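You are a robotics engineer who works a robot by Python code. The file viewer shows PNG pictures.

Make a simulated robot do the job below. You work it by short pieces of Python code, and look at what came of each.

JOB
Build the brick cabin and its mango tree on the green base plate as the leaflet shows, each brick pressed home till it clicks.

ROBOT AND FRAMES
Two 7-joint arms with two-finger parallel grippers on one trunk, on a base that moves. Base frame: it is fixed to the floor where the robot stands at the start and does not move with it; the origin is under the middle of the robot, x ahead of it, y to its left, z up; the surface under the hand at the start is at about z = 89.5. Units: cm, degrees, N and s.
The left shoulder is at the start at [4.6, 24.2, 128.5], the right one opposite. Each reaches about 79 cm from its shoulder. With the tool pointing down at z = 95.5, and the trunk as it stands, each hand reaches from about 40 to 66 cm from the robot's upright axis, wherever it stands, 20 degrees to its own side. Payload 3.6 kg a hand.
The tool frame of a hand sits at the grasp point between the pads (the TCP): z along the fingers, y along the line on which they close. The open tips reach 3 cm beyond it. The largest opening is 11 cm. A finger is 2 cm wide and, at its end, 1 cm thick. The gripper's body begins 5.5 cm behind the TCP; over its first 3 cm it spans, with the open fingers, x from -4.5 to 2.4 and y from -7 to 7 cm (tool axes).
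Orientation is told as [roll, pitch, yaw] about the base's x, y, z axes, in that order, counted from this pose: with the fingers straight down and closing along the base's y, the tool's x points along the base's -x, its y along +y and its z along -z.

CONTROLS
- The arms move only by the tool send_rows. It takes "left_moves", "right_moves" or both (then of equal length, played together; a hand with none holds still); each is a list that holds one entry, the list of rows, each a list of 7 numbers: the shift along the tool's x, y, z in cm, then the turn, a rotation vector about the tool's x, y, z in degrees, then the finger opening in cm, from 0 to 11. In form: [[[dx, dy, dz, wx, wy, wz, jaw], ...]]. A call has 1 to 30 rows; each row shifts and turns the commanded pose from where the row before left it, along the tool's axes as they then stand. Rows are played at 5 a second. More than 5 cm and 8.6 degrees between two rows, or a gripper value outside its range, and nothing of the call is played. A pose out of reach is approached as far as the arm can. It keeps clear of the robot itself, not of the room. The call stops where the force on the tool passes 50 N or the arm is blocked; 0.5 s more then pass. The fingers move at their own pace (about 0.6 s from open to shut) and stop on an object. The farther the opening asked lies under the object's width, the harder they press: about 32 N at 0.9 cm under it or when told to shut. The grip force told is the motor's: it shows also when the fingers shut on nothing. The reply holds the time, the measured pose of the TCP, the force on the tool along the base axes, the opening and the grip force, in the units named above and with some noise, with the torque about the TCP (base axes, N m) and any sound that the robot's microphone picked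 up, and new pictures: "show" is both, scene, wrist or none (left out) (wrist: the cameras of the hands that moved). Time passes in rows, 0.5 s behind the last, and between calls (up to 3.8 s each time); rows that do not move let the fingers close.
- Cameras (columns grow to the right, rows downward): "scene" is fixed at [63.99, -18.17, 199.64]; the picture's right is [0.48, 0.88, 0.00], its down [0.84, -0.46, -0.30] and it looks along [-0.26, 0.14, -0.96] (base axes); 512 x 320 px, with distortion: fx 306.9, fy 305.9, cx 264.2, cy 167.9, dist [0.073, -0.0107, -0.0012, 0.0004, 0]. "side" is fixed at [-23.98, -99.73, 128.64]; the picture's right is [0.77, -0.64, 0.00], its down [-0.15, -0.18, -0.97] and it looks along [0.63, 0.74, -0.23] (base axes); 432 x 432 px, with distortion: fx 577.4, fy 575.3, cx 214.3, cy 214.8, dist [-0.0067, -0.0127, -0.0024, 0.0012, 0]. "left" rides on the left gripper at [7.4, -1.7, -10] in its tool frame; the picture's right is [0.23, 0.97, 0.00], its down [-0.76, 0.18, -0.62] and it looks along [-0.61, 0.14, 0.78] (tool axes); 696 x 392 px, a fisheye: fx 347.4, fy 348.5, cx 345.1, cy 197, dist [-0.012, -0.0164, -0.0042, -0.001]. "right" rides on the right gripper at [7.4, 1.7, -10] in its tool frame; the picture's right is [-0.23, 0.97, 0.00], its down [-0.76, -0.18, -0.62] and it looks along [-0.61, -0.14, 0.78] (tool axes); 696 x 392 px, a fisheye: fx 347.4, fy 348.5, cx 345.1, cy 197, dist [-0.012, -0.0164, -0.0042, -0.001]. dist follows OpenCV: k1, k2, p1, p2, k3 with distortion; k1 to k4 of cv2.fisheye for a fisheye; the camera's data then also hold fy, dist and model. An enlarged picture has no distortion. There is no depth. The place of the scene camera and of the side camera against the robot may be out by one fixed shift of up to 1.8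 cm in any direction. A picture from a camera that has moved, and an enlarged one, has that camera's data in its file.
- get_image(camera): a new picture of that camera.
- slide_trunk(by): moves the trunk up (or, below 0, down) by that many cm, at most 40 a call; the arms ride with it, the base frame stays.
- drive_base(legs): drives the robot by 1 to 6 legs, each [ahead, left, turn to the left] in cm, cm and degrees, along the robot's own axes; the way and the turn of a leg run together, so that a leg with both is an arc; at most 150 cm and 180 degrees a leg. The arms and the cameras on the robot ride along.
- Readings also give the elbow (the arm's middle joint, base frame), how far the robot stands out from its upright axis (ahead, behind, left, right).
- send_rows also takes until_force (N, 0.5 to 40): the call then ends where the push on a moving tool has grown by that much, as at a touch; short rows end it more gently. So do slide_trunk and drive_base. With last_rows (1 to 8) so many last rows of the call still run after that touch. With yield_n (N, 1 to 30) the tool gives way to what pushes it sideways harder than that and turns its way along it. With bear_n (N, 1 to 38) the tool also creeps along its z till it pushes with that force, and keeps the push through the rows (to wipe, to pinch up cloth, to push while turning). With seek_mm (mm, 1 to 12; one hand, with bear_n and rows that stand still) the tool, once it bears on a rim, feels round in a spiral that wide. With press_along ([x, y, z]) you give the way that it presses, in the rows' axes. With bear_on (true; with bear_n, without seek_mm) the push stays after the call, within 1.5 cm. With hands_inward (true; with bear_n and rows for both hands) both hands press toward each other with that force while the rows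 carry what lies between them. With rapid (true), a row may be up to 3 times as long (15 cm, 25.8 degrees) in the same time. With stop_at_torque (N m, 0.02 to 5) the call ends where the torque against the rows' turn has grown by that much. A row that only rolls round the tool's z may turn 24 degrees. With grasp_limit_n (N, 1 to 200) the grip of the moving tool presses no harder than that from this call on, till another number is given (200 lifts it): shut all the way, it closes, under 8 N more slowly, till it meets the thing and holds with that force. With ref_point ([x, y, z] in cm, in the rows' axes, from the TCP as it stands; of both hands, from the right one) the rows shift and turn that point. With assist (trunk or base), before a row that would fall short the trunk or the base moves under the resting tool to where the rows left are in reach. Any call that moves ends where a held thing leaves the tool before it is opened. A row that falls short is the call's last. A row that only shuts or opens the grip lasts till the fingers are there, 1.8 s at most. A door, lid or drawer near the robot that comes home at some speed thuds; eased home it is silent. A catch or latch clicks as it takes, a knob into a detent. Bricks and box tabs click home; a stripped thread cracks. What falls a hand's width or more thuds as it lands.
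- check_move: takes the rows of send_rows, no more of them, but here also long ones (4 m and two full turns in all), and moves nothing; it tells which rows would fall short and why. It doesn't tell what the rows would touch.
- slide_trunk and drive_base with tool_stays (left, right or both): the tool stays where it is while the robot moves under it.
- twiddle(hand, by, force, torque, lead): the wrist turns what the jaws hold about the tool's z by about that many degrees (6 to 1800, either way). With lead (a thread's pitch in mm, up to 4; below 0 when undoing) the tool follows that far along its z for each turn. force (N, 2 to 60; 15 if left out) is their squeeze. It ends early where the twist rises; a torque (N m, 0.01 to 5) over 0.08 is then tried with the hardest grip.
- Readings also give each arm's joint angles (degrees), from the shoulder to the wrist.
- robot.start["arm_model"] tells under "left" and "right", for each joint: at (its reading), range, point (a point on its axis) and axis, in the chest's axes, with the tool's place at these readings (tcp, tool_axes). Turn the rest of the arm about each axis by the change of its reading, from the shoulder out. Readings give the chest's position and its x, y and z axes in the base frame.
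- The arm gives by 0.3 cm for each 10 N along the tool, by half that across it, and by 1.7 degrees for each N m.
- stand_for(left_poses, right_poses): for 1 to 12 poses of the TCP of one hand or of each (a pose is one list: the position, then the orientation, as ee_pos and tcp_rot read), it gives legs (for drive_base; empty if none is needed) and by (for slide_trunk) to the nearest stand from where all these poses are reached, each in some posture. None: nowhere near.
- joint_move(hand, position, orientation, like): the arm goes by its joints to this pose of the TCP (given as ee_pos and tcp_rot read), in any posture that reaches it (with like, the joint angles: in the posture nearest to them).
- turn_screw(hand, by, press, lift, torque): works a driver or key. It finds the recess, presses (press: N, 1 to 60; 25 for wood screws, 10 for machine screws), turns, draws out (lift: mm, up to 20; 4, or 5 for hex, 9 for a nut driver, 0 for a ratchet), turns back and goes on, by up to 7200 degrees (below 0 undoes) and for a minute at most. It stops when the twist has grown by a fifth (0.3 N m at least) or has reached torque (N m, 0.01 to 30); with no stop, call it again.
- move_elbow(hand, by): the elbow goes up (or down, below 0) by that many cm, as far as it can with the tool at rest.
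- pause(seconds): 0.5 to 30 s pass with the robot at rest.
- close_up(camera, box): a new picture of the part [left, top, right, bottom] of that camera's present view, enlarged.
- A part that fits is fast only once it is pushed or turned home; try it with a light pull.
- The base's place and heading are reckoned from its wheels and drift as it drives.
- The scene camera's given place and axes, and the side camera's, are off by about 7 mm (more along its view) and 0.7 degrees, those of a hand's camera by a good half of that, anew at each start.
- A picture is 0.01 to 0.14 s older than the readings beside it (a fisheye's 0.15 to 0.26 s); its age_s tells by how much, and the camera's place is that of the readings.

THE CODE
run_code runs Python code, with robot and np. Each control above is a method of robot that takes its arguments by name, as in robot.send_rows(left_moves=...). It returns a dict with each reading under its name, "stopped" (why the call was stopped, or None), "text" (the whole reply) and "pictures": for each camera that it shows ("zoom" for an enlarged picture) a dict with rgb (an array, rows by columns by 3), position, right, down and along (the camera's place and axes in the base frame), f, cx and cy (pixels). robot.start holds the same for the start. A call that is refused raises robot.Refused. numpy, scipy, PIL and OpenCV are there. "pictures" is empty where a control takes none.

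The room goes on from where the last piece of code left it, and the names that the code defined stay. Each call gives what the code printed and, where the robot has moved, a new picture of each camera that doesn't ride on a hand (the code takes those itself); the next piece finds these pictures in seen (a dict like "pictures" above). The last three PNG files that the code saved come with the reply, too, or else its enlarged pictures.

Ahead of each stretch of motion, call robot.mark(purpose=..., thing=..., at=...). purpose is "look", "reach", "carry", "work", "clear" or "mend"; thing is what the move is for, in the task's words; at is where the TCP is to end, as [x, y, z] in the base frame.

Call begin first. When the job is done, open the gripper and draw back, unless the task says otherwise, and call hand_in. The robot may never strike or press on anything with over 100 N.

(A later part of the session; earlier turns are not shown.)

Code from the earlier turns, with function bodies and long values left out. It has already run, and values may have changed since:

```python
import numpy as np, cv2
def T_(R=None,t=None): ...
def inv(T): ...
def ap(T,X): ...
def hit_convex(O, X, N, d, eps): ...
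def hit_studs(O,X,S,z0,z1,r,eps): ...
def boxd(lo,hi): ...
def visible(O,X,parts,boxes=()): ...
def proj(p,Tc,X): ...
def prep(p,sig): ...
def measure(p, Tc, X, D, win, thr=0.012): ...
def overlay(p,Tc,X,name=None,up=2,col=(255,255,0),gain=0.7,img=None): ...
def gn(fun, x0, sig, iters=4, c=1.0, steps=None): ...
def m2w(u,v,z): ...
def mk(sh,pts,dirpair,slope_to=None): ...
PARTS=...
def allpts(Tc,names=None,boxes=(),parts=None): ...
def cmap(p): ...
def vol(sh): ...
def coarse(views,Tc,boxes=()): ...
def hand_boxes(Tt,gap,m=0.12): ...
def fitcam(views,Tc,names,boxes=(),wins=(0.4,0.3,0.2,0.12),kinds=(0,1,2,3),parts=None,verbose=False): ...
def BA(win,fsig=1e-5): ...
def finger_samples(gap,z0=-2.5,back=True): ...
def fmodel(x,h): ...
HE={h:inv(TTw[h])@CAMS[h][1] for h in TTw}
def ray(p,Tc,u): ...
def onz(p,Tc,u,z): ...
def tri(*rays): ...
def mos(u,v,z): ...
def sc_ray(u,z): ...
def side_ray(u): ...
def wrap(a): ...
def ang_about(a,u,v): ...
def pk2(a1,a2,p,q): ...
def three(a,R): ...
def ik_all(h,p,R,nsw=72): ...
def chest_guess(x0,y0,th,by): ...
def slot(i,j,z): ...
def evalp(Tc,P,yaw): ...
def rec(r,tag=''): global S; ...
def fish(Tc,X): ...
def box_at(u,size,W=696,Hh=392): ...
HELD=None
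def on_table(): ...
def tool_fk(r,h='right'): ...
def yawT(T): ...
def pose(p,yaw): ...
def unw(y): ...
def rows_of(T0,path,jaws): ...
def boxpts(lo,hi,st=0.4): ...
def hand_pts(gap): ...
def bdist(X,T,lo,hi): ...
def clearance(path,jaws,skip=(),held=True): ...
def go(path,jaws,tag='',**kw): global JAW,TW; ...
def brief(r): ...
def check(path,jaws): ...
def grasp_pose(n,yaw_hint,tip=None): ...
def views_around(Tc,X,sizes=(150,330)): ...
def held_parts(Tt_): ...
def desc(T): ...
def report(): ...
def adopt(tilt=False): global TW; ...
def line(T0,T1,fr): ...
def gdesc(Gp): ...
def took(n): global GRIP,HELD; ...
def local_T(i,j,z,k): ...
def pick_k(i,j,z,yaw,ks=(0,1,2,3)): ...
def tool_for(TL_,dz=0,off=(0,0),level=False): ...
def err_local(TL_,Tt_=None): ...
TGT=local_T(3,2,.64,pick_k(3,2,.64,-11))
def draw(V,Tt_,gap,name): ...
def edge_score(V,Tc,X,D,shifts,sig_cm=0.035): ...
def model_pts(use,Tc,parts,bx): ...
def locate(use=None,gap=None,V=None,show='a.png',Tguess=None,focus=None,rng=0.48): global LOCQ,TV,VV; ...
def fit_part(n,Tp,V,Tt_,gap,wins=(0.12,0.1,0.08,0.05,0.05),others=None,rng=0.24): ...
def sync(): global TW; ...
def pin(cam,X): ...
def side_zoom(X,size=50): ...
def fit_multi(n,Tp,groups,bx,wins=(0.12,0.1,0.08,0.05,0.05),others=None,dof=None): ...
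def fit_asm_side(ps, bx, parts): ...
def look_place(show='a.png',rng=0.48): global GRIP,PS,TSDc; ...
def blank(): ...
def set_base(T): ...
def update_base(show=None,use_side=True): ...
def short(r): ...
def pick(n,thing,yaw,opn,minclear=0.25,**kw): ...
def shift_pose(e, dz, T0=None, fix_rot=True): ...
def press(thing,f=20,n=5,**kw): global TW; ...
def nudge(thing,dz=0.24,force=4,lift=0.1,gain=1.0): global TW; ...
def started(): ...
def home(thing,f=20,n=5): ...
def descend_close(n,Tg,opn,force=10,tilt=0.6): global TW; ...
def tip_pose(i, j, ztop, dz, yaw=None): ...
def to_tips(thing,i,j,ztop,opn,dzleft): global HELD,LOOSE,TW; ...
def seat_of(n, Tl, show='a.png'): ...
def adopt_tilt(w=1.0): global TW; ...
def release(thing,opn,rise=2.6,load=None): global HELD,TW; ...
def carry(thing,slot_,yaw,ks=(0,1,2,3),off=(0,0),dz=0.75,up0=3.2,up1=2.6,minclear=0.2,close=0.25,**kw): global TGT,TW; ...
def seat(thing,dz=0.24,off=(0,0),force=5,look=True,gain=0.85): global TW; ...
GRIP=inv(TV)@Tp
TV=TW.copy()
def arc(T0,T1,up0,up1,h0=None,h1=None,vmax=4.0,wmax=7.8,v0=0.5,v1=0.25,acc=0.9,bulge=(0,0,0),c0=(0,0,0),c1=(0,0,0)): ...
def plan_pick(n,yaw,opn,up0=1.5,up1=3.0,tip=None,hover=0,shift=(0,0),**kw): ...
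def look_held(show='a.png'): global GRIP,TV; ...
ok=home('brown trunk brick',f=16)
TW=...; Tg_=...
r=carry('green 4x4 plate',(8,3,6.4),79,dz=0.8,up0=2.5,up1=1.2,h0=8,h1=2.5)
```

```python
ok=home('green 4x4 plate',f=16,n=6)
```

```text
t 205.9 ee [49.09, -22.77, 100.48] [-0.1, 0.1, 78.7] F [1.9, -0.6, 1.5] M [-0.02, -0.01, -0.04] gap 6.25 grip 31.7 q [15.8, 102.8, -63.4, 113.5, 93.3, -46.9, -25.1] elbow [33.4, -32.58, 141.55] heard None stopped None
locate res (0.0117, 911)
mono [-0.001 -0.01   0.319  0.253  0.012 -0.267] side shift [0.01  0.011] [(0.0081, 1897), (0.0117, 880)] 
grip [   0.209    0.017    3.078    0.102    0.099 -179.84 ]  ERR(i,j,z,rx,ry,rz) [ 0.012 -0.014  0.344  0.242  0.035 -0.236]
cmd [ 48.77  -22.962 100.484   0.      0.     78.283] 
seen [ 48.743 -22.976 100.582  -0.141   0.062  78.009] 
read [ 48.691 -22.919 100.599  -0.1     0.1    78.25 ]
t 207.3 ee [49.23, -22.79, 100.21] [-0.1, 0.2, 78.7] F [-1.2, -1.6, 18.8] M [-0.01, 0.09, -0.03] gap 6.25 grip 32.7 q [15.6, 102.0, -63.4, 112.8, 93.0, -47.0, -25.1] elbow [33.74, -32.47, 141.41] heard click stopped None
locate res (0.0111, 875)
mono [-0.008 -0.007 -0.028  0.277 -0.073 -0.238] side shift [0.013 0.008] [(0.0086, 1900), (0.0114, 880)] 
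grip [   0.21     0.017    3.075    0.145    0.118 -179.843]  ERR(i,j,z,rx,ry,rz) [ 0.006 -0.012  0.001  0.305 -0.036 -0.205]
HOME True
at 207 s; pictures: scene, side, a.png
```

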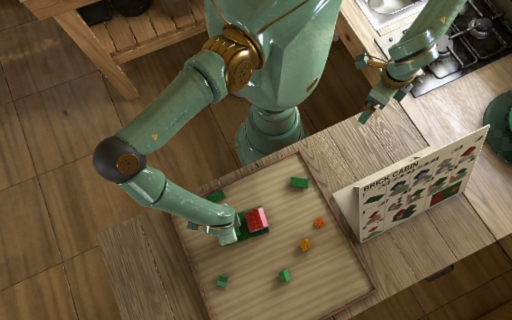

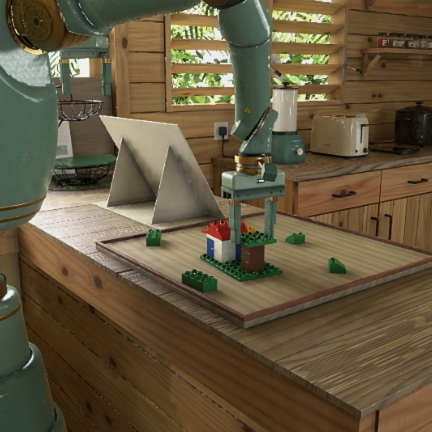

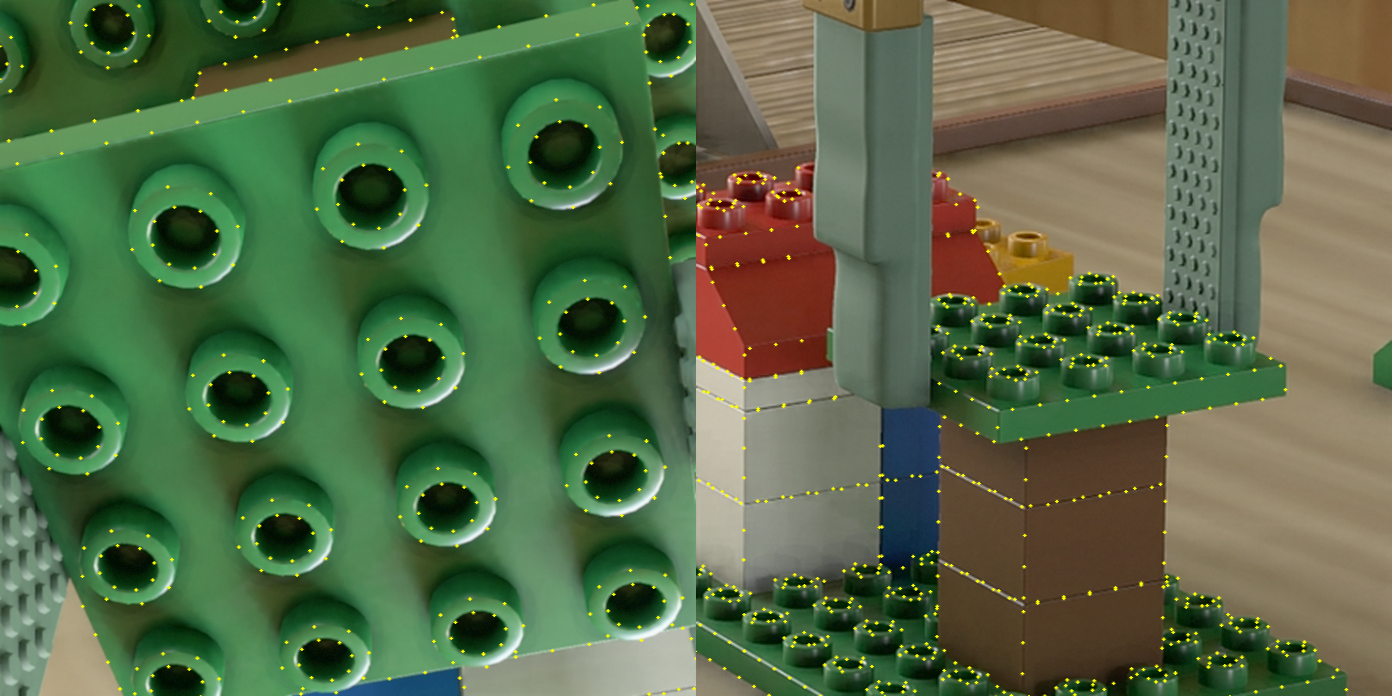

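```python
r=release('green 4x4 plate',7.4,rise=2.4); dB=update_base(); TW=dB@TW
r=pick('green4A','green 2x4 brick',143.3,7.3,tip=0.6,shift=(-0.2,0),up0=0.5,up1=3.2,h0=2.5,h1=9.0,minclear=0.3)
assert 6.1<S['right_finger_gap']<6.45 and abs(GRIP[0,3])<0.5
r=carry('green 2x4 brick',(8,4,7.04),169,ks=(0,2),dz=0.8,up0=3.0,up1=1.2,h0=10,h1=3.0)
```

```text
t 209.2 ee [49.13, -22.74, 102.64] [-0.1, 0.1, 78.6] F [-0.2, 0.0, -0.1] M [-0.03, 0.03, -0.01] gap 7.37 grip 0.0 q [16.3, 106.1, -62.3, 115.8, 96.4, -47.9, -26.1] elbow [32.94, -32.48, 143.79] heard None stopped None
base moved [-0.022 -0.018  0.112] res 0.023 4146
green4A rows 15 clear [2.38, 2.92, 3.49, 2.94, 3.02, 4.53, 5.75, 7.21, 6.69, 5.1, 3.26, 1.49, 0.49, 0.45, 0.45] others (0.78, 'rimL')
t 213.7 ee [45.7, 6.68, 94.34] [-0.2, 0.0, 144.2] F [1.0, 0.6, 1.2] M [0.02, -0.07, 0.04] gap 6.26 grip 32.5 q [21.9, 50.0, -55.7, 119.0, 76.4, -104.6, -32.0] elbow [38.29, -21.26, 117.47] heard None stopped None
numpy/_core/fromnumeric.py:3860: RuntimeWarning: Mean of empty slice.
  return _methods._mean(a, axis=axis, dtype=dtype,
numpy/_core/_methods.py:144: RuntimeWarning: invalid value encountered in scalar divide
  ret = ret.dtype.type(ret / rcount)
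locate res (nan, 0)
grip [ 0.436  0.021  3.81  -0.13  -0.643 90.27 ] res 0.0089 1201
cmd [ 45.786   6.367  94.344   0.      0.    143.331] 
seen [ 45.786   6.367  94.344   0.      0.    143.331] 
read [ 45.532   6.556  94.459  -0.2     0.    143.75 ]
rows 15 to [ 49.847 -23.358 102.412   0.      0.    168.247] clear [1.32, 2.41, 4.62, 7.92, 6.74, 4.06, 2.71, 2.86, 2.86, 2.7, 3.07, 2.58, 1.82, 0.84, 0.35] (0.35, 'gplate')
t 217.4 ee [50.35, -23.07, 102.32] [-0.2, -0.2, 168.7] F [-0.7, -0.4, -1.0] M [-0.01, 0.0, 0.01] gap 6.26 grip 31.7 q [14.8, 104.8, -59.9, 112.6, 99.6, -48.8, -119.2] elbow [33.23, -32.3, 142.81] heard None stopped None
locate res (0.0131, 2029)
mono [ 0.063  0.008  0.84  -0.685  0.039 -0.364] side shift [-0.006  0.019] [(0.0096, 1184), (0.0121, 458)] 
grip [ 0.41   0.01   3.813 -0.577 -0.384 90.019]  ERR(i,j,z,rx,ry,rz) [ 0.066 -0.003  0.838 -0.91  -0.139 -0.316]
cmd [ 49.847 -23.358 102.412   0.      0.    168.247] 
seen [ 49.872 -23.458 102.454  -0.243  -0.332 168.183] 
read [ 49.949 -23.229 102.439  -0.2    -0.2   168.25 ]
at 217 s; pictures: scene, side, a.png
```

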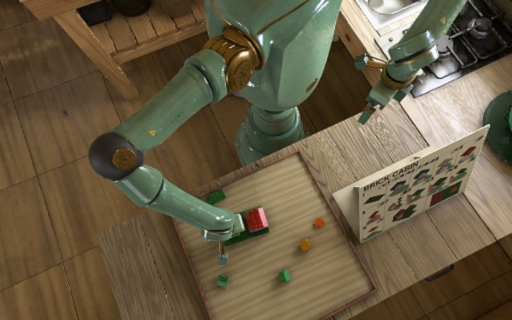

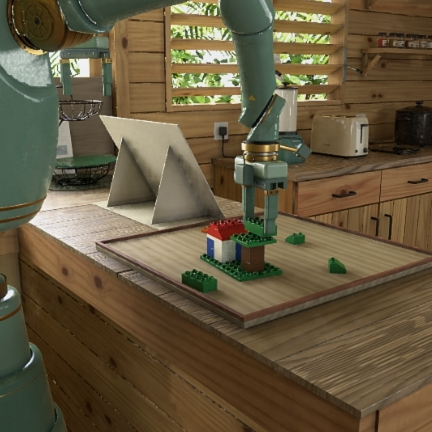

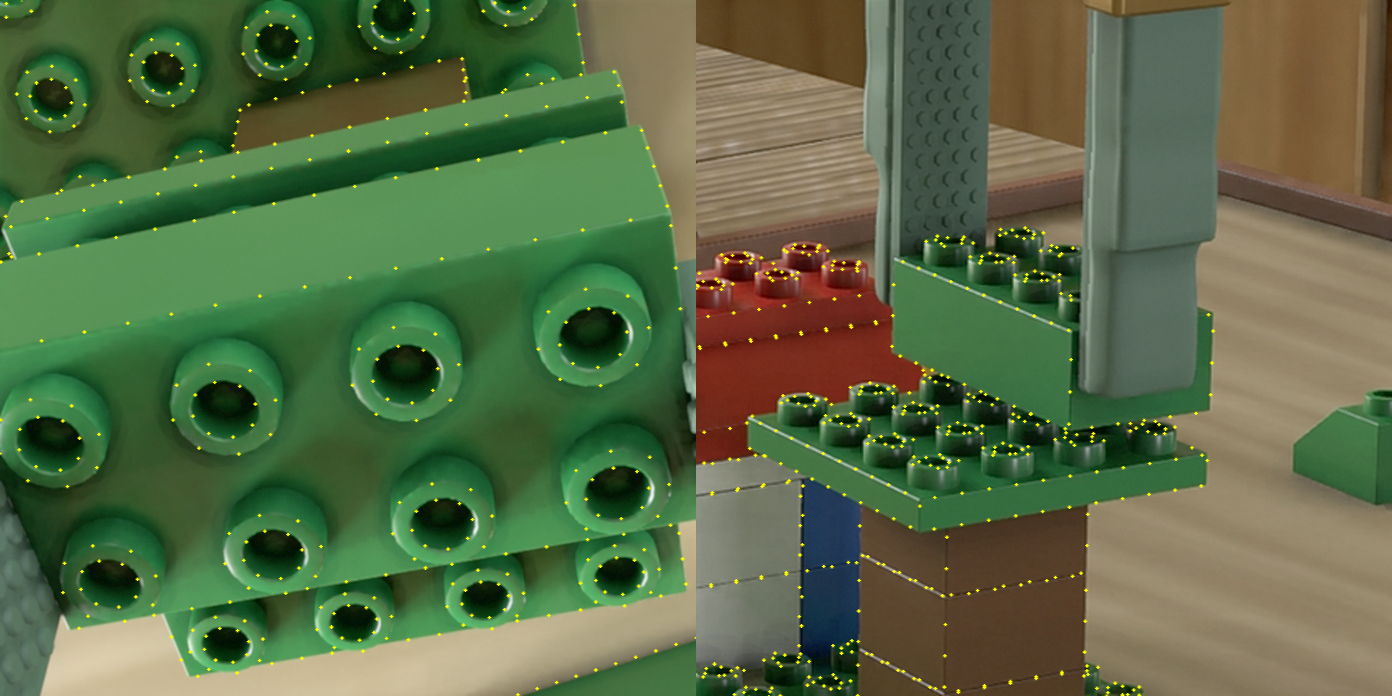

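```python
ok=home('green 2x4 brick',f=25,n=6)
```

```text
t 219.0 ee [50.14, -23.14, 101.86] [-0.1, -0.1, 169.2] F [0.4, 0.1, 1.1] M [0.03, -0.03, -0.05] gap 6.26 grip 32.0 q [14.6, 104.1, -60.1, 112.3, 98.6, -48.5, -119.1] elbow [33.44, -32.3, 142.67] heard None stopped None
locate res (0.0133, 2003)
mono [ 0.002 -0.005  0.372 -0.678  0.184 -0.155] side shift [0.044 0.022] [(0.0095, 1184), (0.0107, 457)] 
grip [ 0.411  0.014  3.812 -0.623 -0.468 90.079]  ERR(i,j,z,rx,ry,rz) [ 0.015 -0.012  0.377 -0.955 -0.184  0.001]
cmd [ 49.885 -23.406 101.856   0.      0.    168.499] 
seen [ 49.872 -23.407 101.993  -0.283  -0.332 168.44 ] 
read [ 49.738 -23.298 101.979  -0.1    -0.1   168.75 ]
t 220.4 ee [50.3, -23.0, 101.44] [0.0, 0.0, 169.2] F [0.1, -2.2, 24.3] M [0.01, 0.12, -0.04] gap 6.26 grip 32.2 q [14.3, 103.1, -60.0, 111.6, 97.9, -48.6, -118.9] elbow [33.91, -32.57, 142.03] heard click stopped None
locate res (0.0134, 1980)
mono [-0.011 -0.04  -0.046 -0.397  0.256 -0.358] side shift [0.05  0.028] [(0.0112, 1173), (0.0144, 412)] 
grip [ 0.44   0.013  3.807 -0.027 -0.289 90.111]  ERR(i,j,z,rx,ry,rz) [ 0.007  0.003 -0.019  0.168 -0.035 -0.082]
HOME True
at 220 s; pictures: scene, side, a.png
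```

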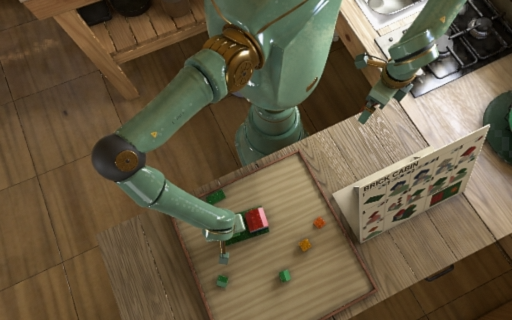

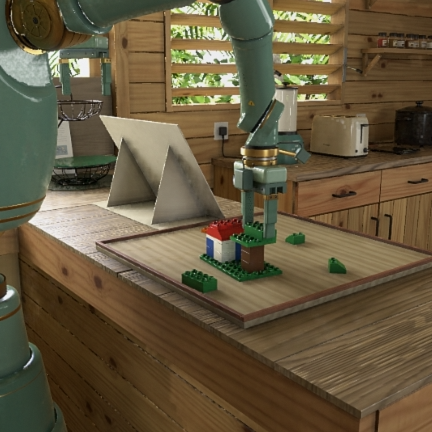

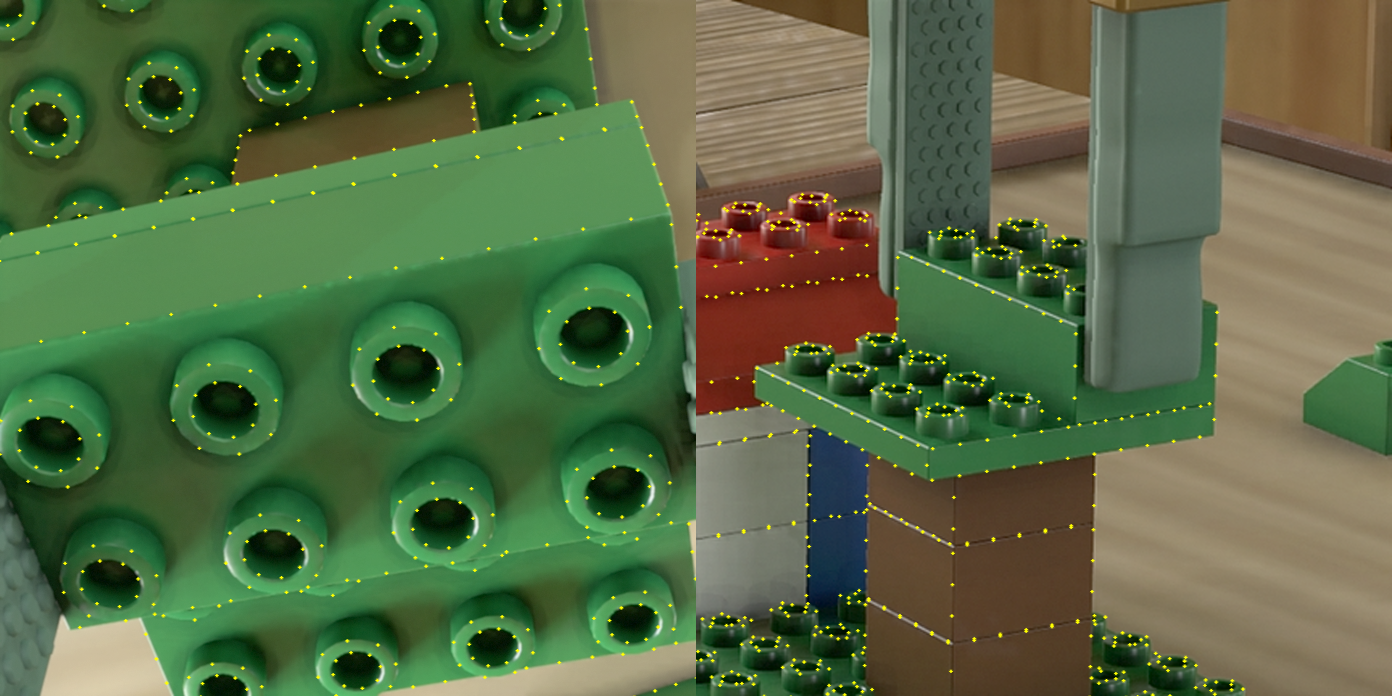

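```python
r=release('green 2x4 brick',7.3,rise=2.6); dB=update_base(); TW=dB@TW
r=pick('green4B','green 2x4 brick',179.6,7.5,tip=0.6,shift=(0.2,0),up0=0.3,up1=4.0,h0=1.5,h1=8.0,minclear=0.3)
assert 6.1<S['right_finger_gap']<6.45 and abs(GRIP[0,3])<0.55
r=carry('green 2x4 brick',(8,2,7.04),169,ks=(0,2),off=(0,-0.4),dz=0.8,up0=4.0,up1=1.4,h0=7,h1=2.5,c1=(-1.0,0,0))
```

```text
t 222.3 ee [50.26, -23.04, 104.01] [0.0, -0.1, 169.1] F [0.2, 0.6, 0.5] M [0.08, -0.03, 0.02] gap 7.35 grip 0.1 q [15.2, 107.5, -59.3, 114.6, 101.5, -49.3, -119.9] elbow [32.53, -32.03, 144.32] heard None stopped None
base moved [-0.06  -0.071  0.258] res 0.0243 4641
green4B rows 11 clear [1.89, 2.21, 3.39, 4.41, 5.51, 5.3, 3.12, 1.41, 0.56, 0.55, 0.55] others (1.61, 'rimN')
t 225.9 ee [37.05, -22.14, 94.25] [-0.1, -0.1, 180.1] F [0.2, 0.5, -0.8] M [0.04, -0.03, 0.02] gap 6.29 grip 32.0 q [18.7, 100.0, -89.6, 122.6, 47.4, -32.6, -94.9] elbow [32.62, -33.05, 139.59] heard None stopped None
locate res (0.0042, 60)
grip [-0.311  0.022  3.479 -0.356 -0.436 90.227] res 0.0085 1247
cmd [ 36.55  -22.283  94.344   0.      0.    179.579] 
seen [ 36.55  -22.283  94.344   0.      0.    179.579] 
read [ 36.656 -22.195  94.369  -0.1    -0.1   179.65 ]
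rows 12 to [ 47.307 -22.79  102.08    0.      0.    168.548] clear [0.76, 1.82, 4.19, 5.92, 4.51, 3.42, 2.8, 1.29, 0.4, 0.4] (0.4, 'green4A')
t 229.0 ee [47.76, -22.51, 101.94] [0.0, -0.1, 169.5] F [0.9, -0.1, 0.1] M [0.0, 0.01, -0.02] gap 6.28 grip 32.1 q [14.0, 106.8, -63.1, 117.8, 92.7, -44.4, -114.9] elbow [33.02, -32.52, 143.82] heard None stopped None
locate res (0.0117, 1852)
mono [-0.039 -0.178  0.621 -0.022  0.007  0.204] side shift [-0.018  0.008] [(0.0101, 1009), (0.0129, 494)] 
grip [-0.26   0.012  3.437  0.235 -0.245 90.09 ]  ERR(i,j,z,rx,ry,rz) [-0.031 -0.113  0.698  0.369 -0.065  0.222]
cmd [ 47.307 -22.79  102.08    0.      0.    168.548] 
seen [ 47.237 -22.764 101.937  -0.18    0.134 168.907] 
read [ 47.363 -22.649 102.059   0.     -0.1   169.05 ]
at 229 s; pictures: scene, side, a.png
```

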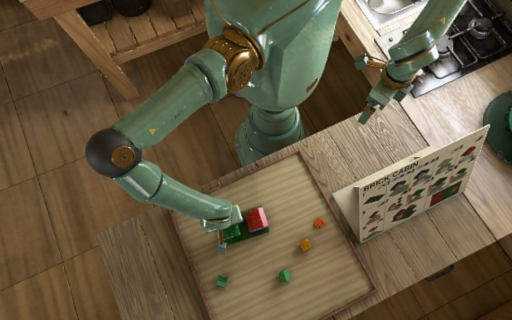

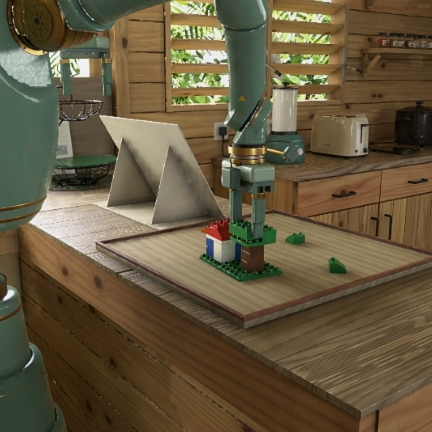

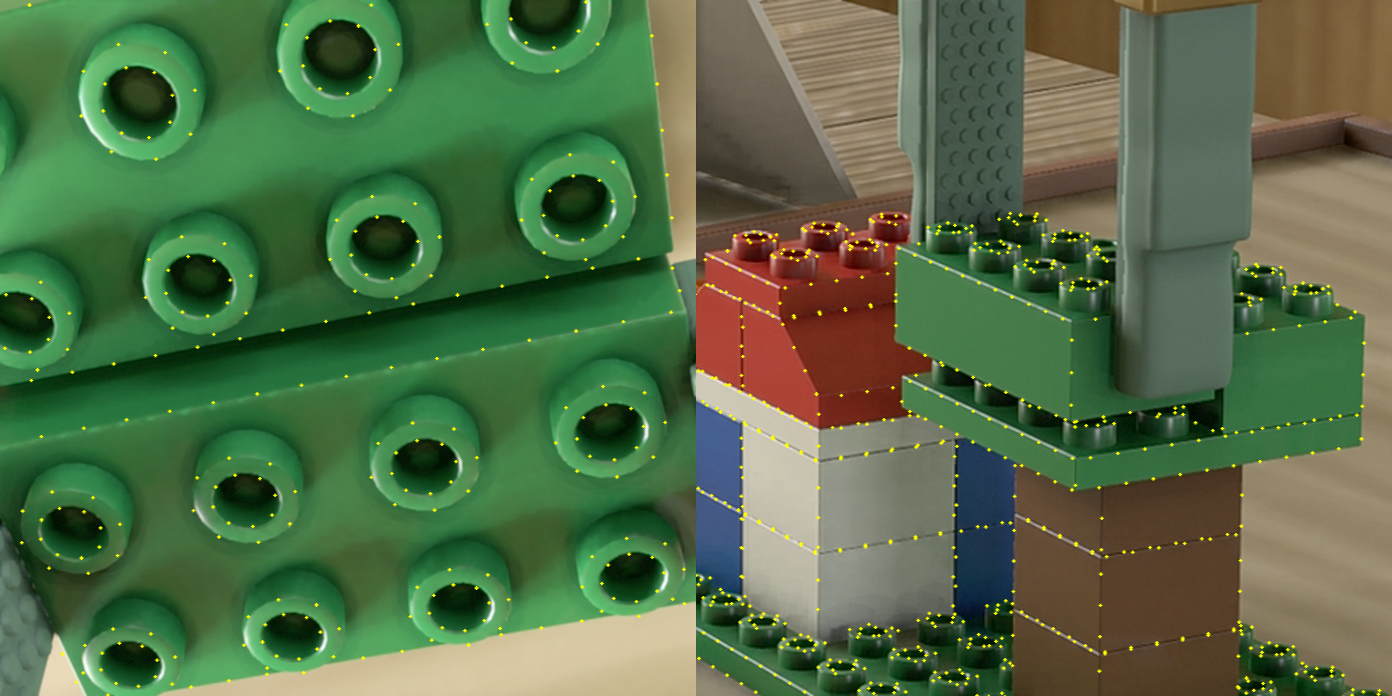

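```python
ok=home('green 2x4 brick',f=25,n=6)
```

```text
t 230.6 ee [47.88, -22.65, 101.54] [0.1, -0.1, 169.2] F [0.9, -0.8, 3.3] M [-0.03, -0.03, 0.04] gap 6.28 grip 32.2 q [13.8, 106.1, -63.1, 117.1, 92.4, -44.4, -114.6] elbow [33.24, -32.14, 143.6] heard None stopped None
locate res (0.0117, 1849)
mono [-0.019 -0.039  0.27   0.04  -0.092 -0.143] side shift [-0.039  0.019] [(0.0085, 991), (0.0113, 493)] 
grip [-0.267  0.014  3.448  0.223 -0.265 90.091]  ERR(i,j,z,rx,ry,rz) [-0.01   0.019  0.338  0.395 -0.13  -0.172]
cmd [ 47.326 -22.809 101.479   0.      0.    168.685] 
seen [ 47.368 -22.808 101.587  -0.135   0.172 168.513] 
read [ 47.482 -22.79  101.659   0.1    -0.1   168.75 ]
t 232.0 ee [47.77, -22.48, 101.21] [0.2, -0.1, 169.2] F [-2.3, -3.2, 26.2] M [0.02, 0.18, 0.04] gap 6.28 grip 31.9 q [13.5, 105.3, -63.0, 116.3, 92.2, -44.6, -114.6] elbow [33.29, -32.31, 142.96] heard click stopped None
locate res (0.0117, 1814)
mono [-0.024 -0.048 -0.095  0.049 -0.097 -0.108] side shift [-0.044  0.002] [(0.0113, 978), (0.0135, 493)] 
grip [-0.274  0.003  3.449  0.049  0.002 89.89 ]  ERR(i,j,z,rx,ry,rz) [-0.023  0.013 -0.013  0.129  0.092 -0.329]
HOME True
at 232 s; pictures: scene, side, a.png
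```

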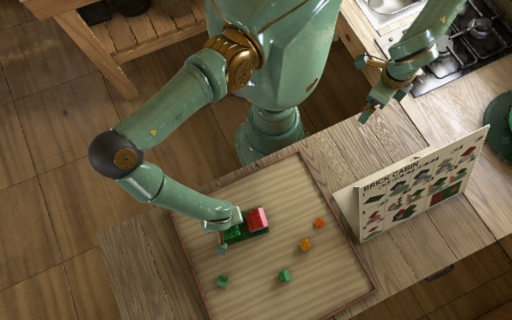

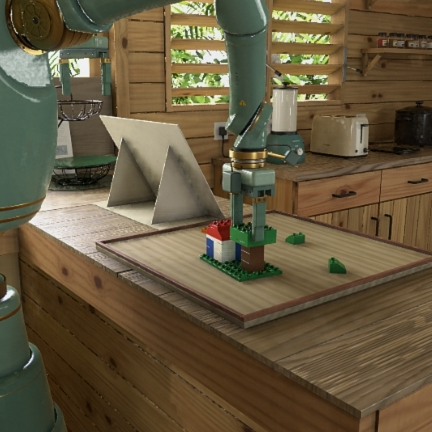

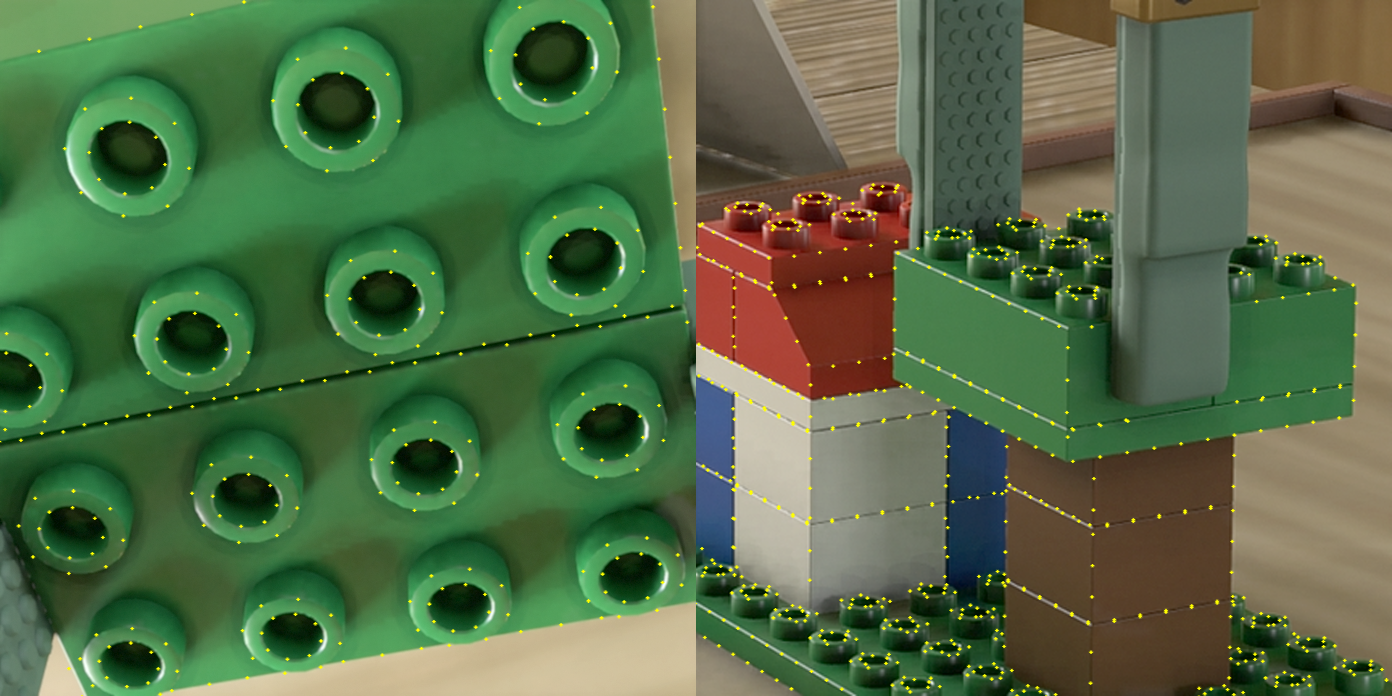

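```python
r=release('green 2x4 brick',7.3,rise=2.6); dB=update_base(); TW=dB@TW
r=pick('gslA','green slope',80,4.5,tip=0.92,shift=(0.12,0),up0=0.4,up1=3.0,h0=2.0,h1=8.0,minclear=0.4)
assert 2.9<S['right_finger_gap']<3.25 and abs(GRIP[0,3])<0.5 and 3.53<GRIP[2,3]<4.15
r=carry('green slope',(7,3,8.96),79,ks=(1,),dz=0.8,up0=2.5,up1=1.0,h0=10,h1=3.0)
```

```text
t 234.1 ee [47.93, -22.62, 103.81] [0.1, -0.2, 169.1] F [-1.3, -0.5, 0.4] M [0.0, 0.02, 0.0] gap 7.31 grip 0.1 q [14.4, 110.0, -61.8, 119.3, 96.8, -45.3, -116.6] elbow [32.51, -32.12, 145.69] heard None stopped None
base moved [0.033 0.218 0.408] res 0.0244 4973
gslA rows 17 clear [1.56, 1.87, 2.04, 2.06, 1.98, 2.18, 3.32, 5.13, 6.26, 7.28, 6.4, 5.19, 3.44, 1.8, 0.8, 0.65, 0.65] others (1.56, 'green4B')
t 238.9 ee [70.75, -13.77, 94.74] [0.1, 0.0, 80.1] F [0.0, 0.5, -0.6] M [0.04, -0.03, 0.02] gap 3.06 grip 32.0 q [38.0, 50.5, -38.5, 57.1, 88.8, -92.6, -35.0] elbow [43.67, -19.71, 121.33] heard None stopped None
locate res (0.0018, 25)
grip [ -0.176   0.007   3.974   0.291  -0.141 -90.044] res 0.0082 551
cmd [ 70.59  -14.208  94.664   0.      0.     79.863] 
seen [ 70.59  -14.208  94.664   0.      0.     79.863] 
read [ 70.421 -14.09   94.859   0.1     0.     79.65 ]
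rows 13 to [ 49.179 -21.763 104.496   0.      0.     79.227] clear [7.75, 7.78, 8.45, 10.24, 9.03, 6.88, 4.55, 2.89, 2.74, 2.46, 1.83, 0.87, 0.36] (0.36, 'green4B')
t 242.2 ee [49.51, -21.29, 104.7] [0.3, 0.0, 79.4] F [0.5, -0.1, -0.2] M [0.02, -0.04, -0.02] gap 3.06 grip 31.9 q [12.3, 108.9, -56.2, 118.8, 99.5, -49.2, -25.3] elbow [32.95, -31.88, 144.96] heard None stopped None
locate res (0.0117, 1730)
mono [-0.075 -0.284  1.108 -0.403  0.737 -0.308] side shift [-0.01   0.016] [(0.0108, 551), (0.0097, 236)] 
grip [ -0.155   0.023   3.944   0.084   0.011 -90.052]  ERR(i,j,z,rx,ry,rz) [-0.089 -0.275  1.052 -0.282  0.173 -0.326]
cmd [ 49.179 -21.763 104.496   0.      0.     79.227] 
seen [ 48.962 -21.617 104.717   0.271  -0.088  78.909] 
read [ 49.123 -21.443 104.819   0.3    -0.     78.95 ]
at 242 s; pictures: scene, side, a.png
```

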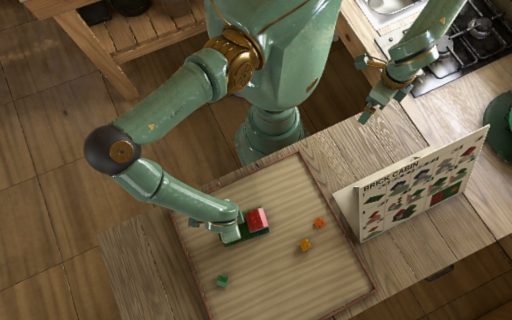

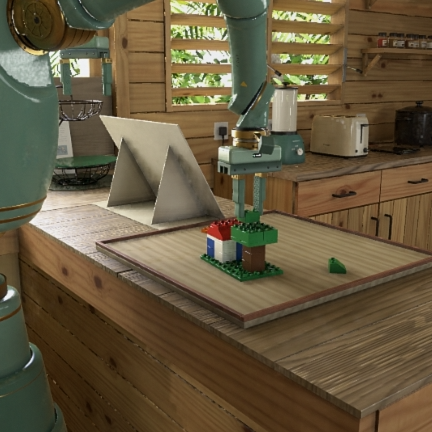

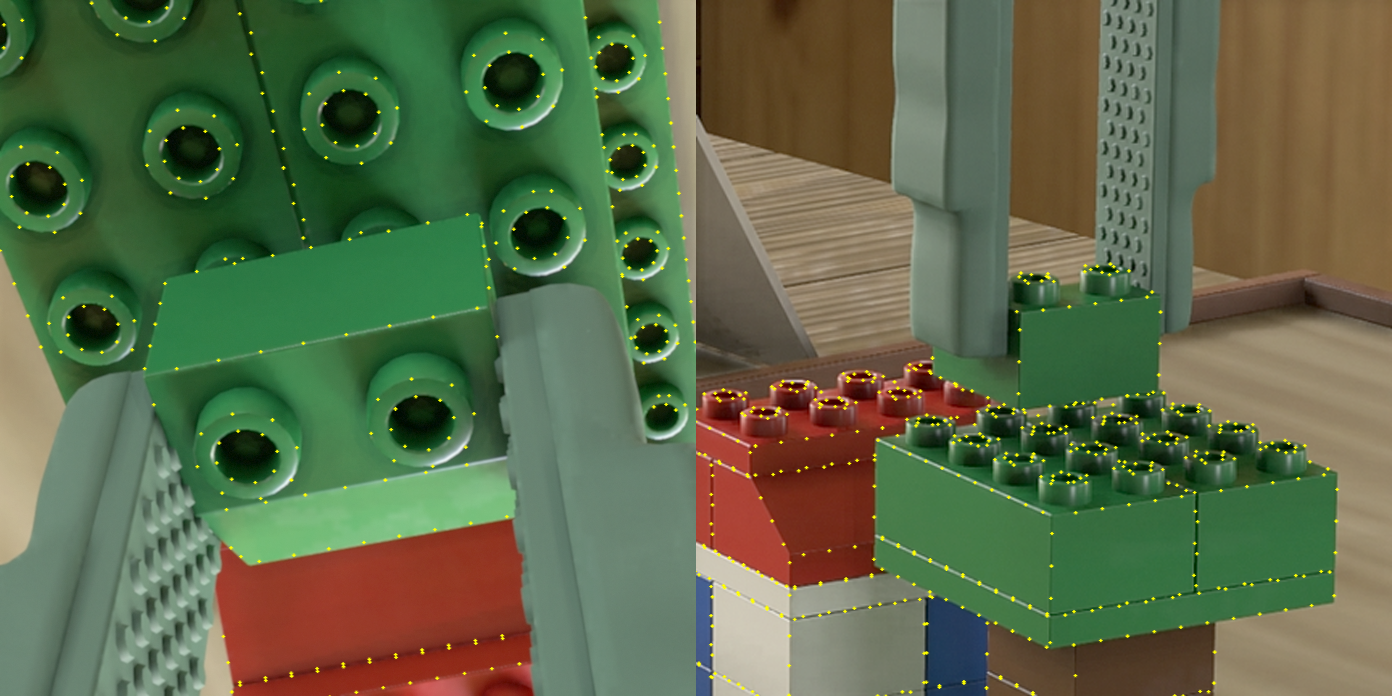

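```python
def home(thing,f=20,n=5,gain=0.85):
    r=seat(thing,gain=gain)
    if not started(): r=nudge(thing)
    if not started(): print('NOT STARTED'); return False
    r=press(thing,f=f,n=n); ok=r.get('heard')=='click' and abs(err_local(TGT)[2])<0.07; print('HOME',ok); return ok
ok=home('green slope',f=16,gain=0.92)
```

```text
t 244.1 ee [49.75, -21.53, 103.84] [0.3, -0.1, 79.4] F [-0.9, 0.8, 0.9] M [0.02, -0.03, 0.02] gap 3.06 grip 32.0 q [12.0, 107.4, -56.1, 117.2, 99.1, -49.2, -25.8] elbow [33.47, -31.93, 144.31] heard None stopped stopped in row 7 (right hand): the force on the tool changed by as much as was asked; the commanded pose now lies on the row's line, as far along as the tool got
locate res (0.0128, 1575)
mono [ 0.012  0.011  0.338 -0.292  0.71  -0.432] side shift [-0.082  0.022] [(0.0085, 552), (0.0091, 230)] 
grip [ -0.157   0.025   3.943   0.189   0.093 -89.818]  ERR(i,j,z,rx,ry,rz) [ 0.005  0.014  0.296 -0.295  0.233 -0.251]
cmd [ 49.197 -21.745 104.045   0.      0.     79.235] 
seen [ 49.225 -21.761 103.96    0.202  -0.043  78.75 ] 
read [ 49.361 -21.685 103.959   0.3    -0.1    78.95 ]
t 245.2 ee [49.72, -21.67, 103.61] [0.2, 0.1, 79.4] F [-1.9, -1.0, 13.7] M [-0.08, 0.04, 0.05] gap 3.06 grip 31.8 q [11.7, 106.8, -56.0, 116.8, 98.3, -49.4, -25.2] elbow [33.54, -32.02, 144.02] heard click stopped None
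locate res (0.013, 1556)
mono [ 0.     0.005  0.021 -0.365  0.786 -0.275] side shift [-0.075  0.022] [(0.0093, 552), (0.0132, 179)] 
grip [ -0.161   0.026   3.928   0.53    0.049 -89.88 ]  ERR(i,j,z,rx,ry,rz) [-0.005  0.009  0.005 -0.199  0.609 -0.282]
HOME True
at 245 s; pictures: scene, side, a.png
```

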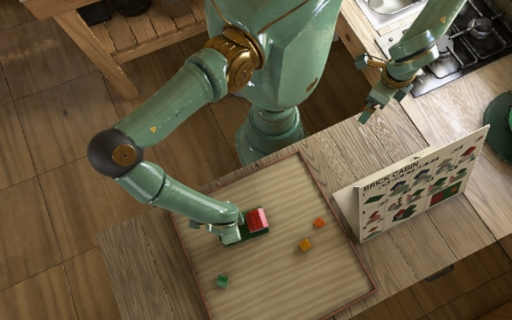

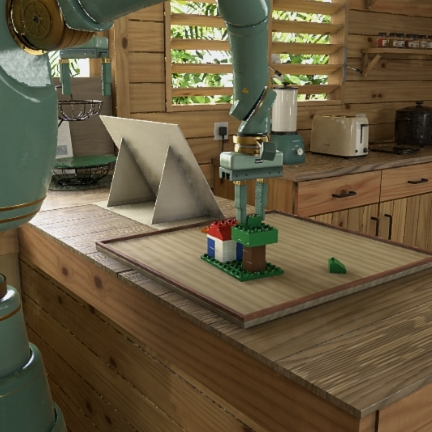

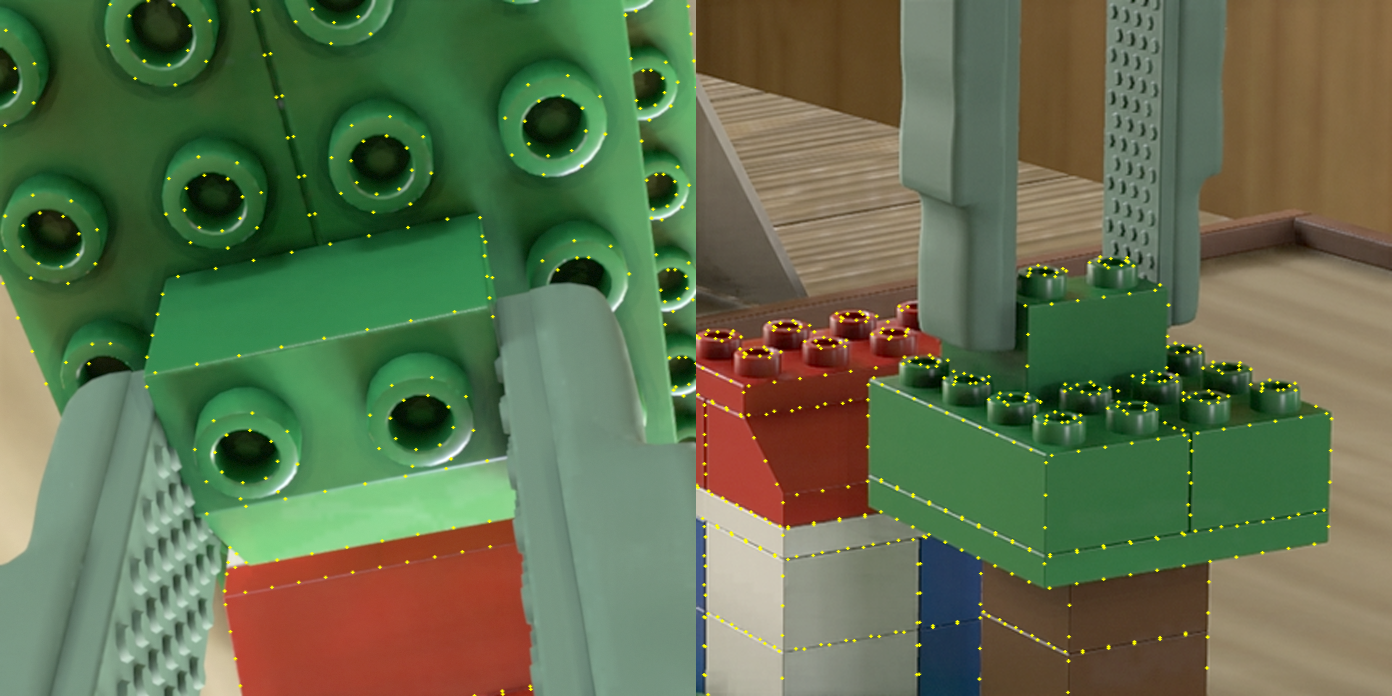

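```python
def look_held(show='a.png'):
    global GRIP,TV
    gap=S['right_finger_gap']; G0=GRIP.copy(); TV=TW.copy(); Vv=views_around(TW@HE['right'],ap(TW,np.array([0,0,3.0])),(170,392))
    Tp,e,nn=fit_part(HELD,TV@GRIP,Vv,TV,gap,rng=0.36); GRIP=inv(TV)@Tp; print('grip',gdesc(GRIP),'res',round(e,4),nn)
    d=G0[:3,3]-GRIP[:3,3]; TV=TW@T_(None,[0.7*d[0],0,0.7*d[2]])
    if show: draw(Vv,TV,gap,show)
r=release('green slope',4.4,rise=2.4); dB=update_base(); TW=dB@TW
r=pick('gslB','green slope',134.6,4.5,tip=0.88,shift=(-0.12,0),up0=0.3,up1=3.0,h0=2.0,h1=9.0,minclear=0.4)
assert 2.9<S['right_finger_gap']<3.25 and abs(GRIP[0,3])<0.5 and 3.53<GRIP[2,3]<4.15
r=carry('green slope',(9,3,8.96),79,ks=(3,),off=(0.45,0),dz=0.8,up0=2.5,up1=1.6,h0=11,h1=2.5,c1=(0,-1.0,0))
```

```text
t 247.2 ee [49.67, -21.33, 106.03] [0.1, 0.2, 79.4] F [0.9, 0.6, 0.1] M [-0.01, -0.03, -0.02] gap 4.47 grip 0.1 q [12.7, 110.8, -55.1, 119.3, 102.1, -50.1, -26.4] elbow [32.84, -31.72, 146.1] heard None stopped None
base moved [0.049 0.073 0.074] res 0.0233 4335
gslB rows 13 clear [1.81, 2.03, 2.0, 2.92, 3.27, 4.42, 6.44, 5.7, 3.58, 1.79, 0.78, 0.65, 0.65] others (1.81, 'gslA')
t 251.4 ee [62.62, -32.16, 94.47] [0.1, -0.4, 135.3] F [-0.7, -0.9, 1.5] M [0.01, 0.01, -0.01] gap 3.04 grip 32.1 q [22.3, 73.9, -47.4, 57.7, 110.4, -71.0, -116.6] elbow [37.99, -28.97, 127.88] heard None stopped None
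grip [ 0.175  0.017  3.835  0.25  -0.438 90.064] res 0.0087 500
cmd [ 62.093 -32.617  94.624   0.      0.    134.587] 
seen [ 62.066 -32.59   94.605   0.      0.    134.587] 
read [ 62.147 -32.415  94.589   0.1    -0.4   134.85 ]
rows 15 to [ 48.704 -24.738 104.356   0.      0.     79.193] clear [4.49, 4.87, 6.18, 8.5, 6.5, 4.9, 3.8, 3.16, 2.97, 2.06, 1.16, 0.45, 0.45] (0.45, 'gslA')
t 255.1 ee [49.23, -24.66, 104.17] [0.2, -0.2, 79.9] F [0.8, -0.4, 0.2] M [-0.01, 0.03, 0.01] gap 3.04 grip 32.2 q [9.5, 111.2, -58.5, 114.6, 104.1, -42.6, -36.4] elbow [33.26, -31.31, 146.3] heard None stopped None
locate res (0.0133, 1642)
mono [ 0.22   0.056  0.83   0.397  0.147 -0.37 ] side shift [-0.014  0.019] [(0.0103, 493), (0.0079, 205)] 
grip [ 0.208  0.022  3.778  0.269 -0.262 90.324]  ERR(i,j,z,rx,ry,rz) [ 0.214  0.051  0.808 -0.322 -0.006  0.431]
cmd [ 48.704 -24.738 104.356   0.      0.     79.193] 
seen [ 48.747 -24.833 104.308   0.061  -0.264  79.363] 
read [ 48.816 -24.81  104.289   0.2    -0.2    79.45 ]
at 255 s; pictures: scene, side, a.png
```

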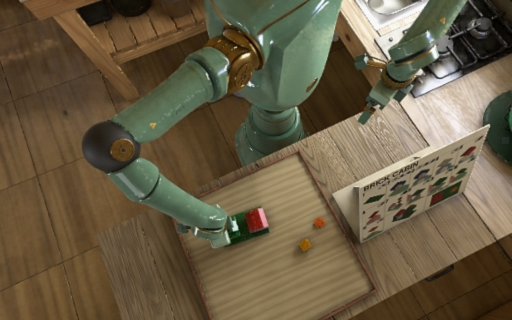

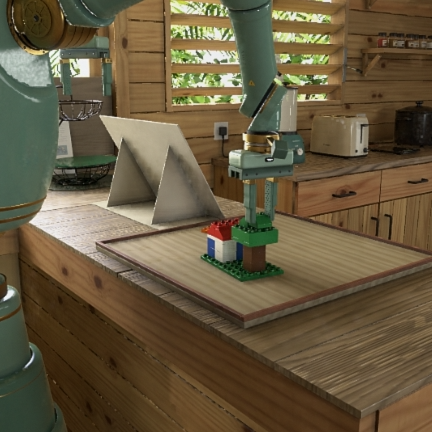

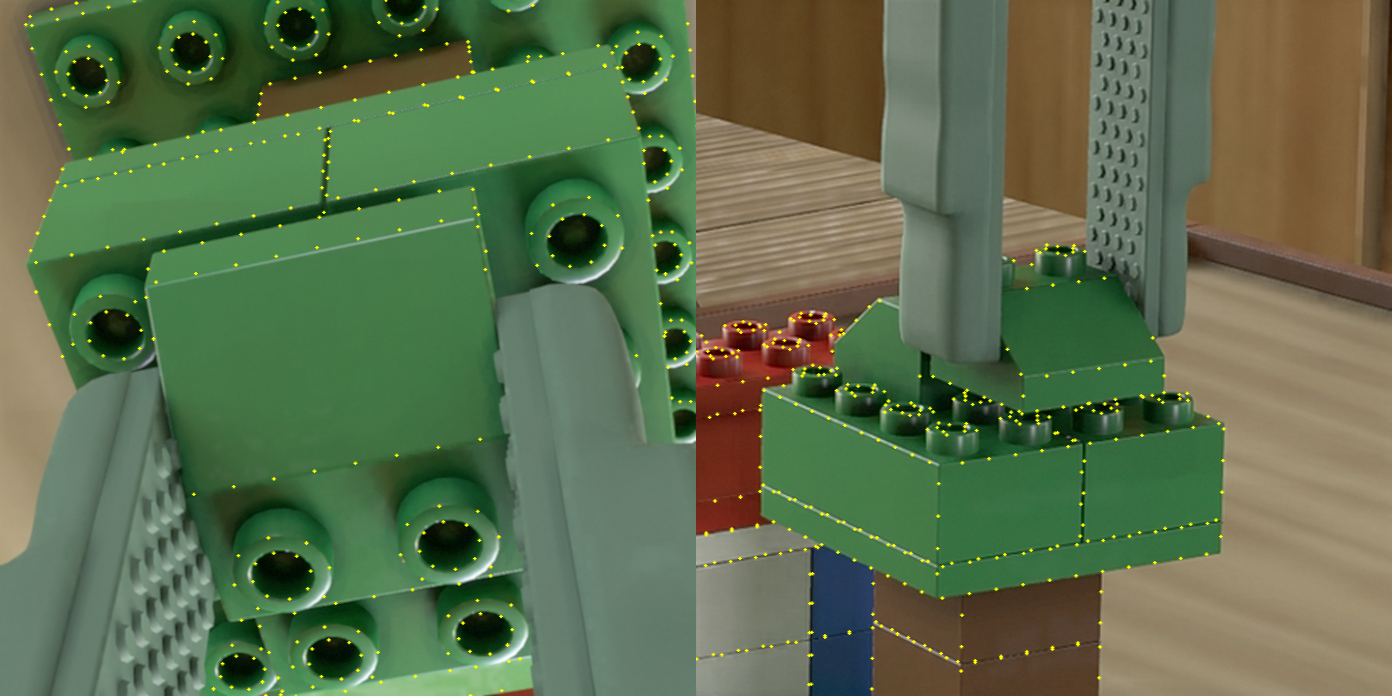

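```python
ok=home('green slope',f=16,gain=0.9)
if ok:
    r=release('green slope',4.4,rise=2.4); dB=update_base(); TW=dB@TW
    Tg_,path,jaws,c=plan_pick('orange',102.3,4.5,tip=0.1,hover=1.6,up0=0.4,up1=3.6,h0=2.0,h1=10); assert c>0.3
    print(clearance(path+[Tg_],jaws+[4.5],skip=('orange',))[-8:])
    t=robot.check_move(right_moves=[rows_of(TW,path+[Tg_],jaws+[4.5])])['text']; assert 'every row is in reach' in t,t
    robot.mark(purpose='reach',thing='orange 2x2 plate',at=Tg_[:3,3].round(1).tolist())
    r=go(path+[path[-1]]*2,jaws+[4.5]*2,'hover orange'); short(r)
    locate(V=views_around(TW@HE['right'],PARTS['orange'][1][:3,3]+[0,0,1],(150,392))); report()
```

```text
t 256.7 ee [49.19, -24.47, 103.85] [0.3, -0.2, 79.4] F [0.1, 0.2, 2.5] M [0.02, 0.01, 0.0] gap 3.04 grip 31.8 q [9.1, 110.3, -58.3, 114.4, 103.0, -42.5, -35.1] elbow [33.4, -31.67, 145.97] heard None stopped None
locate res (0.013, 1560)
mono [ 0.02   0.006  0.36   0.323  0.036 -0.665] side shift [0.    0.027] [(0.0104, 494), (0.0061, 205)] 
grip [ 0.195  0.021  3.798  0.225 -0.356 90.463]  ERR(i,j,z,rx,ry,rz) [ 0.002  0.001  0.323 -0.444  0.026  0.177]
cmd [ 48.739 -24.636 103.74    0.      0.     78.932] 
seen [ 48.737 -24.628 103.843   0.091  -0.251  78.969] 
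read [ 48.778 -24.62  103.969   0.3    -0.2    78.95 ]
t 257.9 ee [49.3, -24.38, 103.5] [0.3, -0.1, 79.4] F [-1.7, -0.3, 14.4] M [0.07, 0.07, 0.03] gap 3.04 grip 31.9 q [8.8, 109.6, -58.2, 113.9, 102.4, -42.5, -34.8] elbow [33.49, -31.67, 145.53] heard click stopped None
locate res (0.0125, 1517)
mono [ 0.032  0.011  0.048  0.464 -0.998 -0.756] side shift [-0.005  0.02 ] [(0.0115, 490), (0.0087, 187)] 
grip [ 0.225  0.022  3.798  1.689 -0.139 90.049]  ERR(i,j,z,rx,ry,rz) [ 0.036 -0.001  0.024 -0.223 -1.907 -0.205]
HOME True
t 259.8 ee [49.19, -24.41, 105.85] [0.3, -0.1, 79.5] F [0.5, -0.5, 0.5] M [0.0, 0.02, 0.02] gap 4.42 grip 0.0 q [10.1, 113.8, -58.2, 116.4, 106.2, -43.1, -36.6] elbow [32.48, -31.01, 148.21] heard None stopped None
base moved [-0.037  0.04  -0.049] res 0.0237 4710
orange rows 15 clear [1.81, 2.02, 2.27, 3.24, 5.03, 4.85, 5.94, 7.89, 7.71, 6.29, 4.5, 3.46, 2.35, 1.49, 1.16] others (1.81, 'gslB')
[(7.71, 'yellow'), (6.29, 'leaflet'), (4.5, 'leaflet'), (3.46, 'leaflet'), (3.16, 'leaflet'), (3.01, 'leaflet'), (2.91, 'leaflet'), (2.73, 'leaflet')]
t 263.6 ee [61.77, 5.46, 95.15] [0.4, -0.2, 102.8] F [0.2, -0.5, 0.1] M [0.02, 0.0, 0.01] gap 4.42 grip 0.1 q [31.3, 39.0, -39.5, 87.3, 83.1, -109.7, -17.4] elbow [41.55, -15.36, 116.15] heard None stopped None
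locate res (0.0079, 526)
cmd [ 61.501   5.098  95.444   0.      0.    102.308] 
seen [ 61.64    5.035  95.378   0.384  -0.467 102.411] 
read [ 61.592   5.21   95.269   0.4    -0.2   102.35 ]
at 264 s; pictures: scene, side, a.png
```

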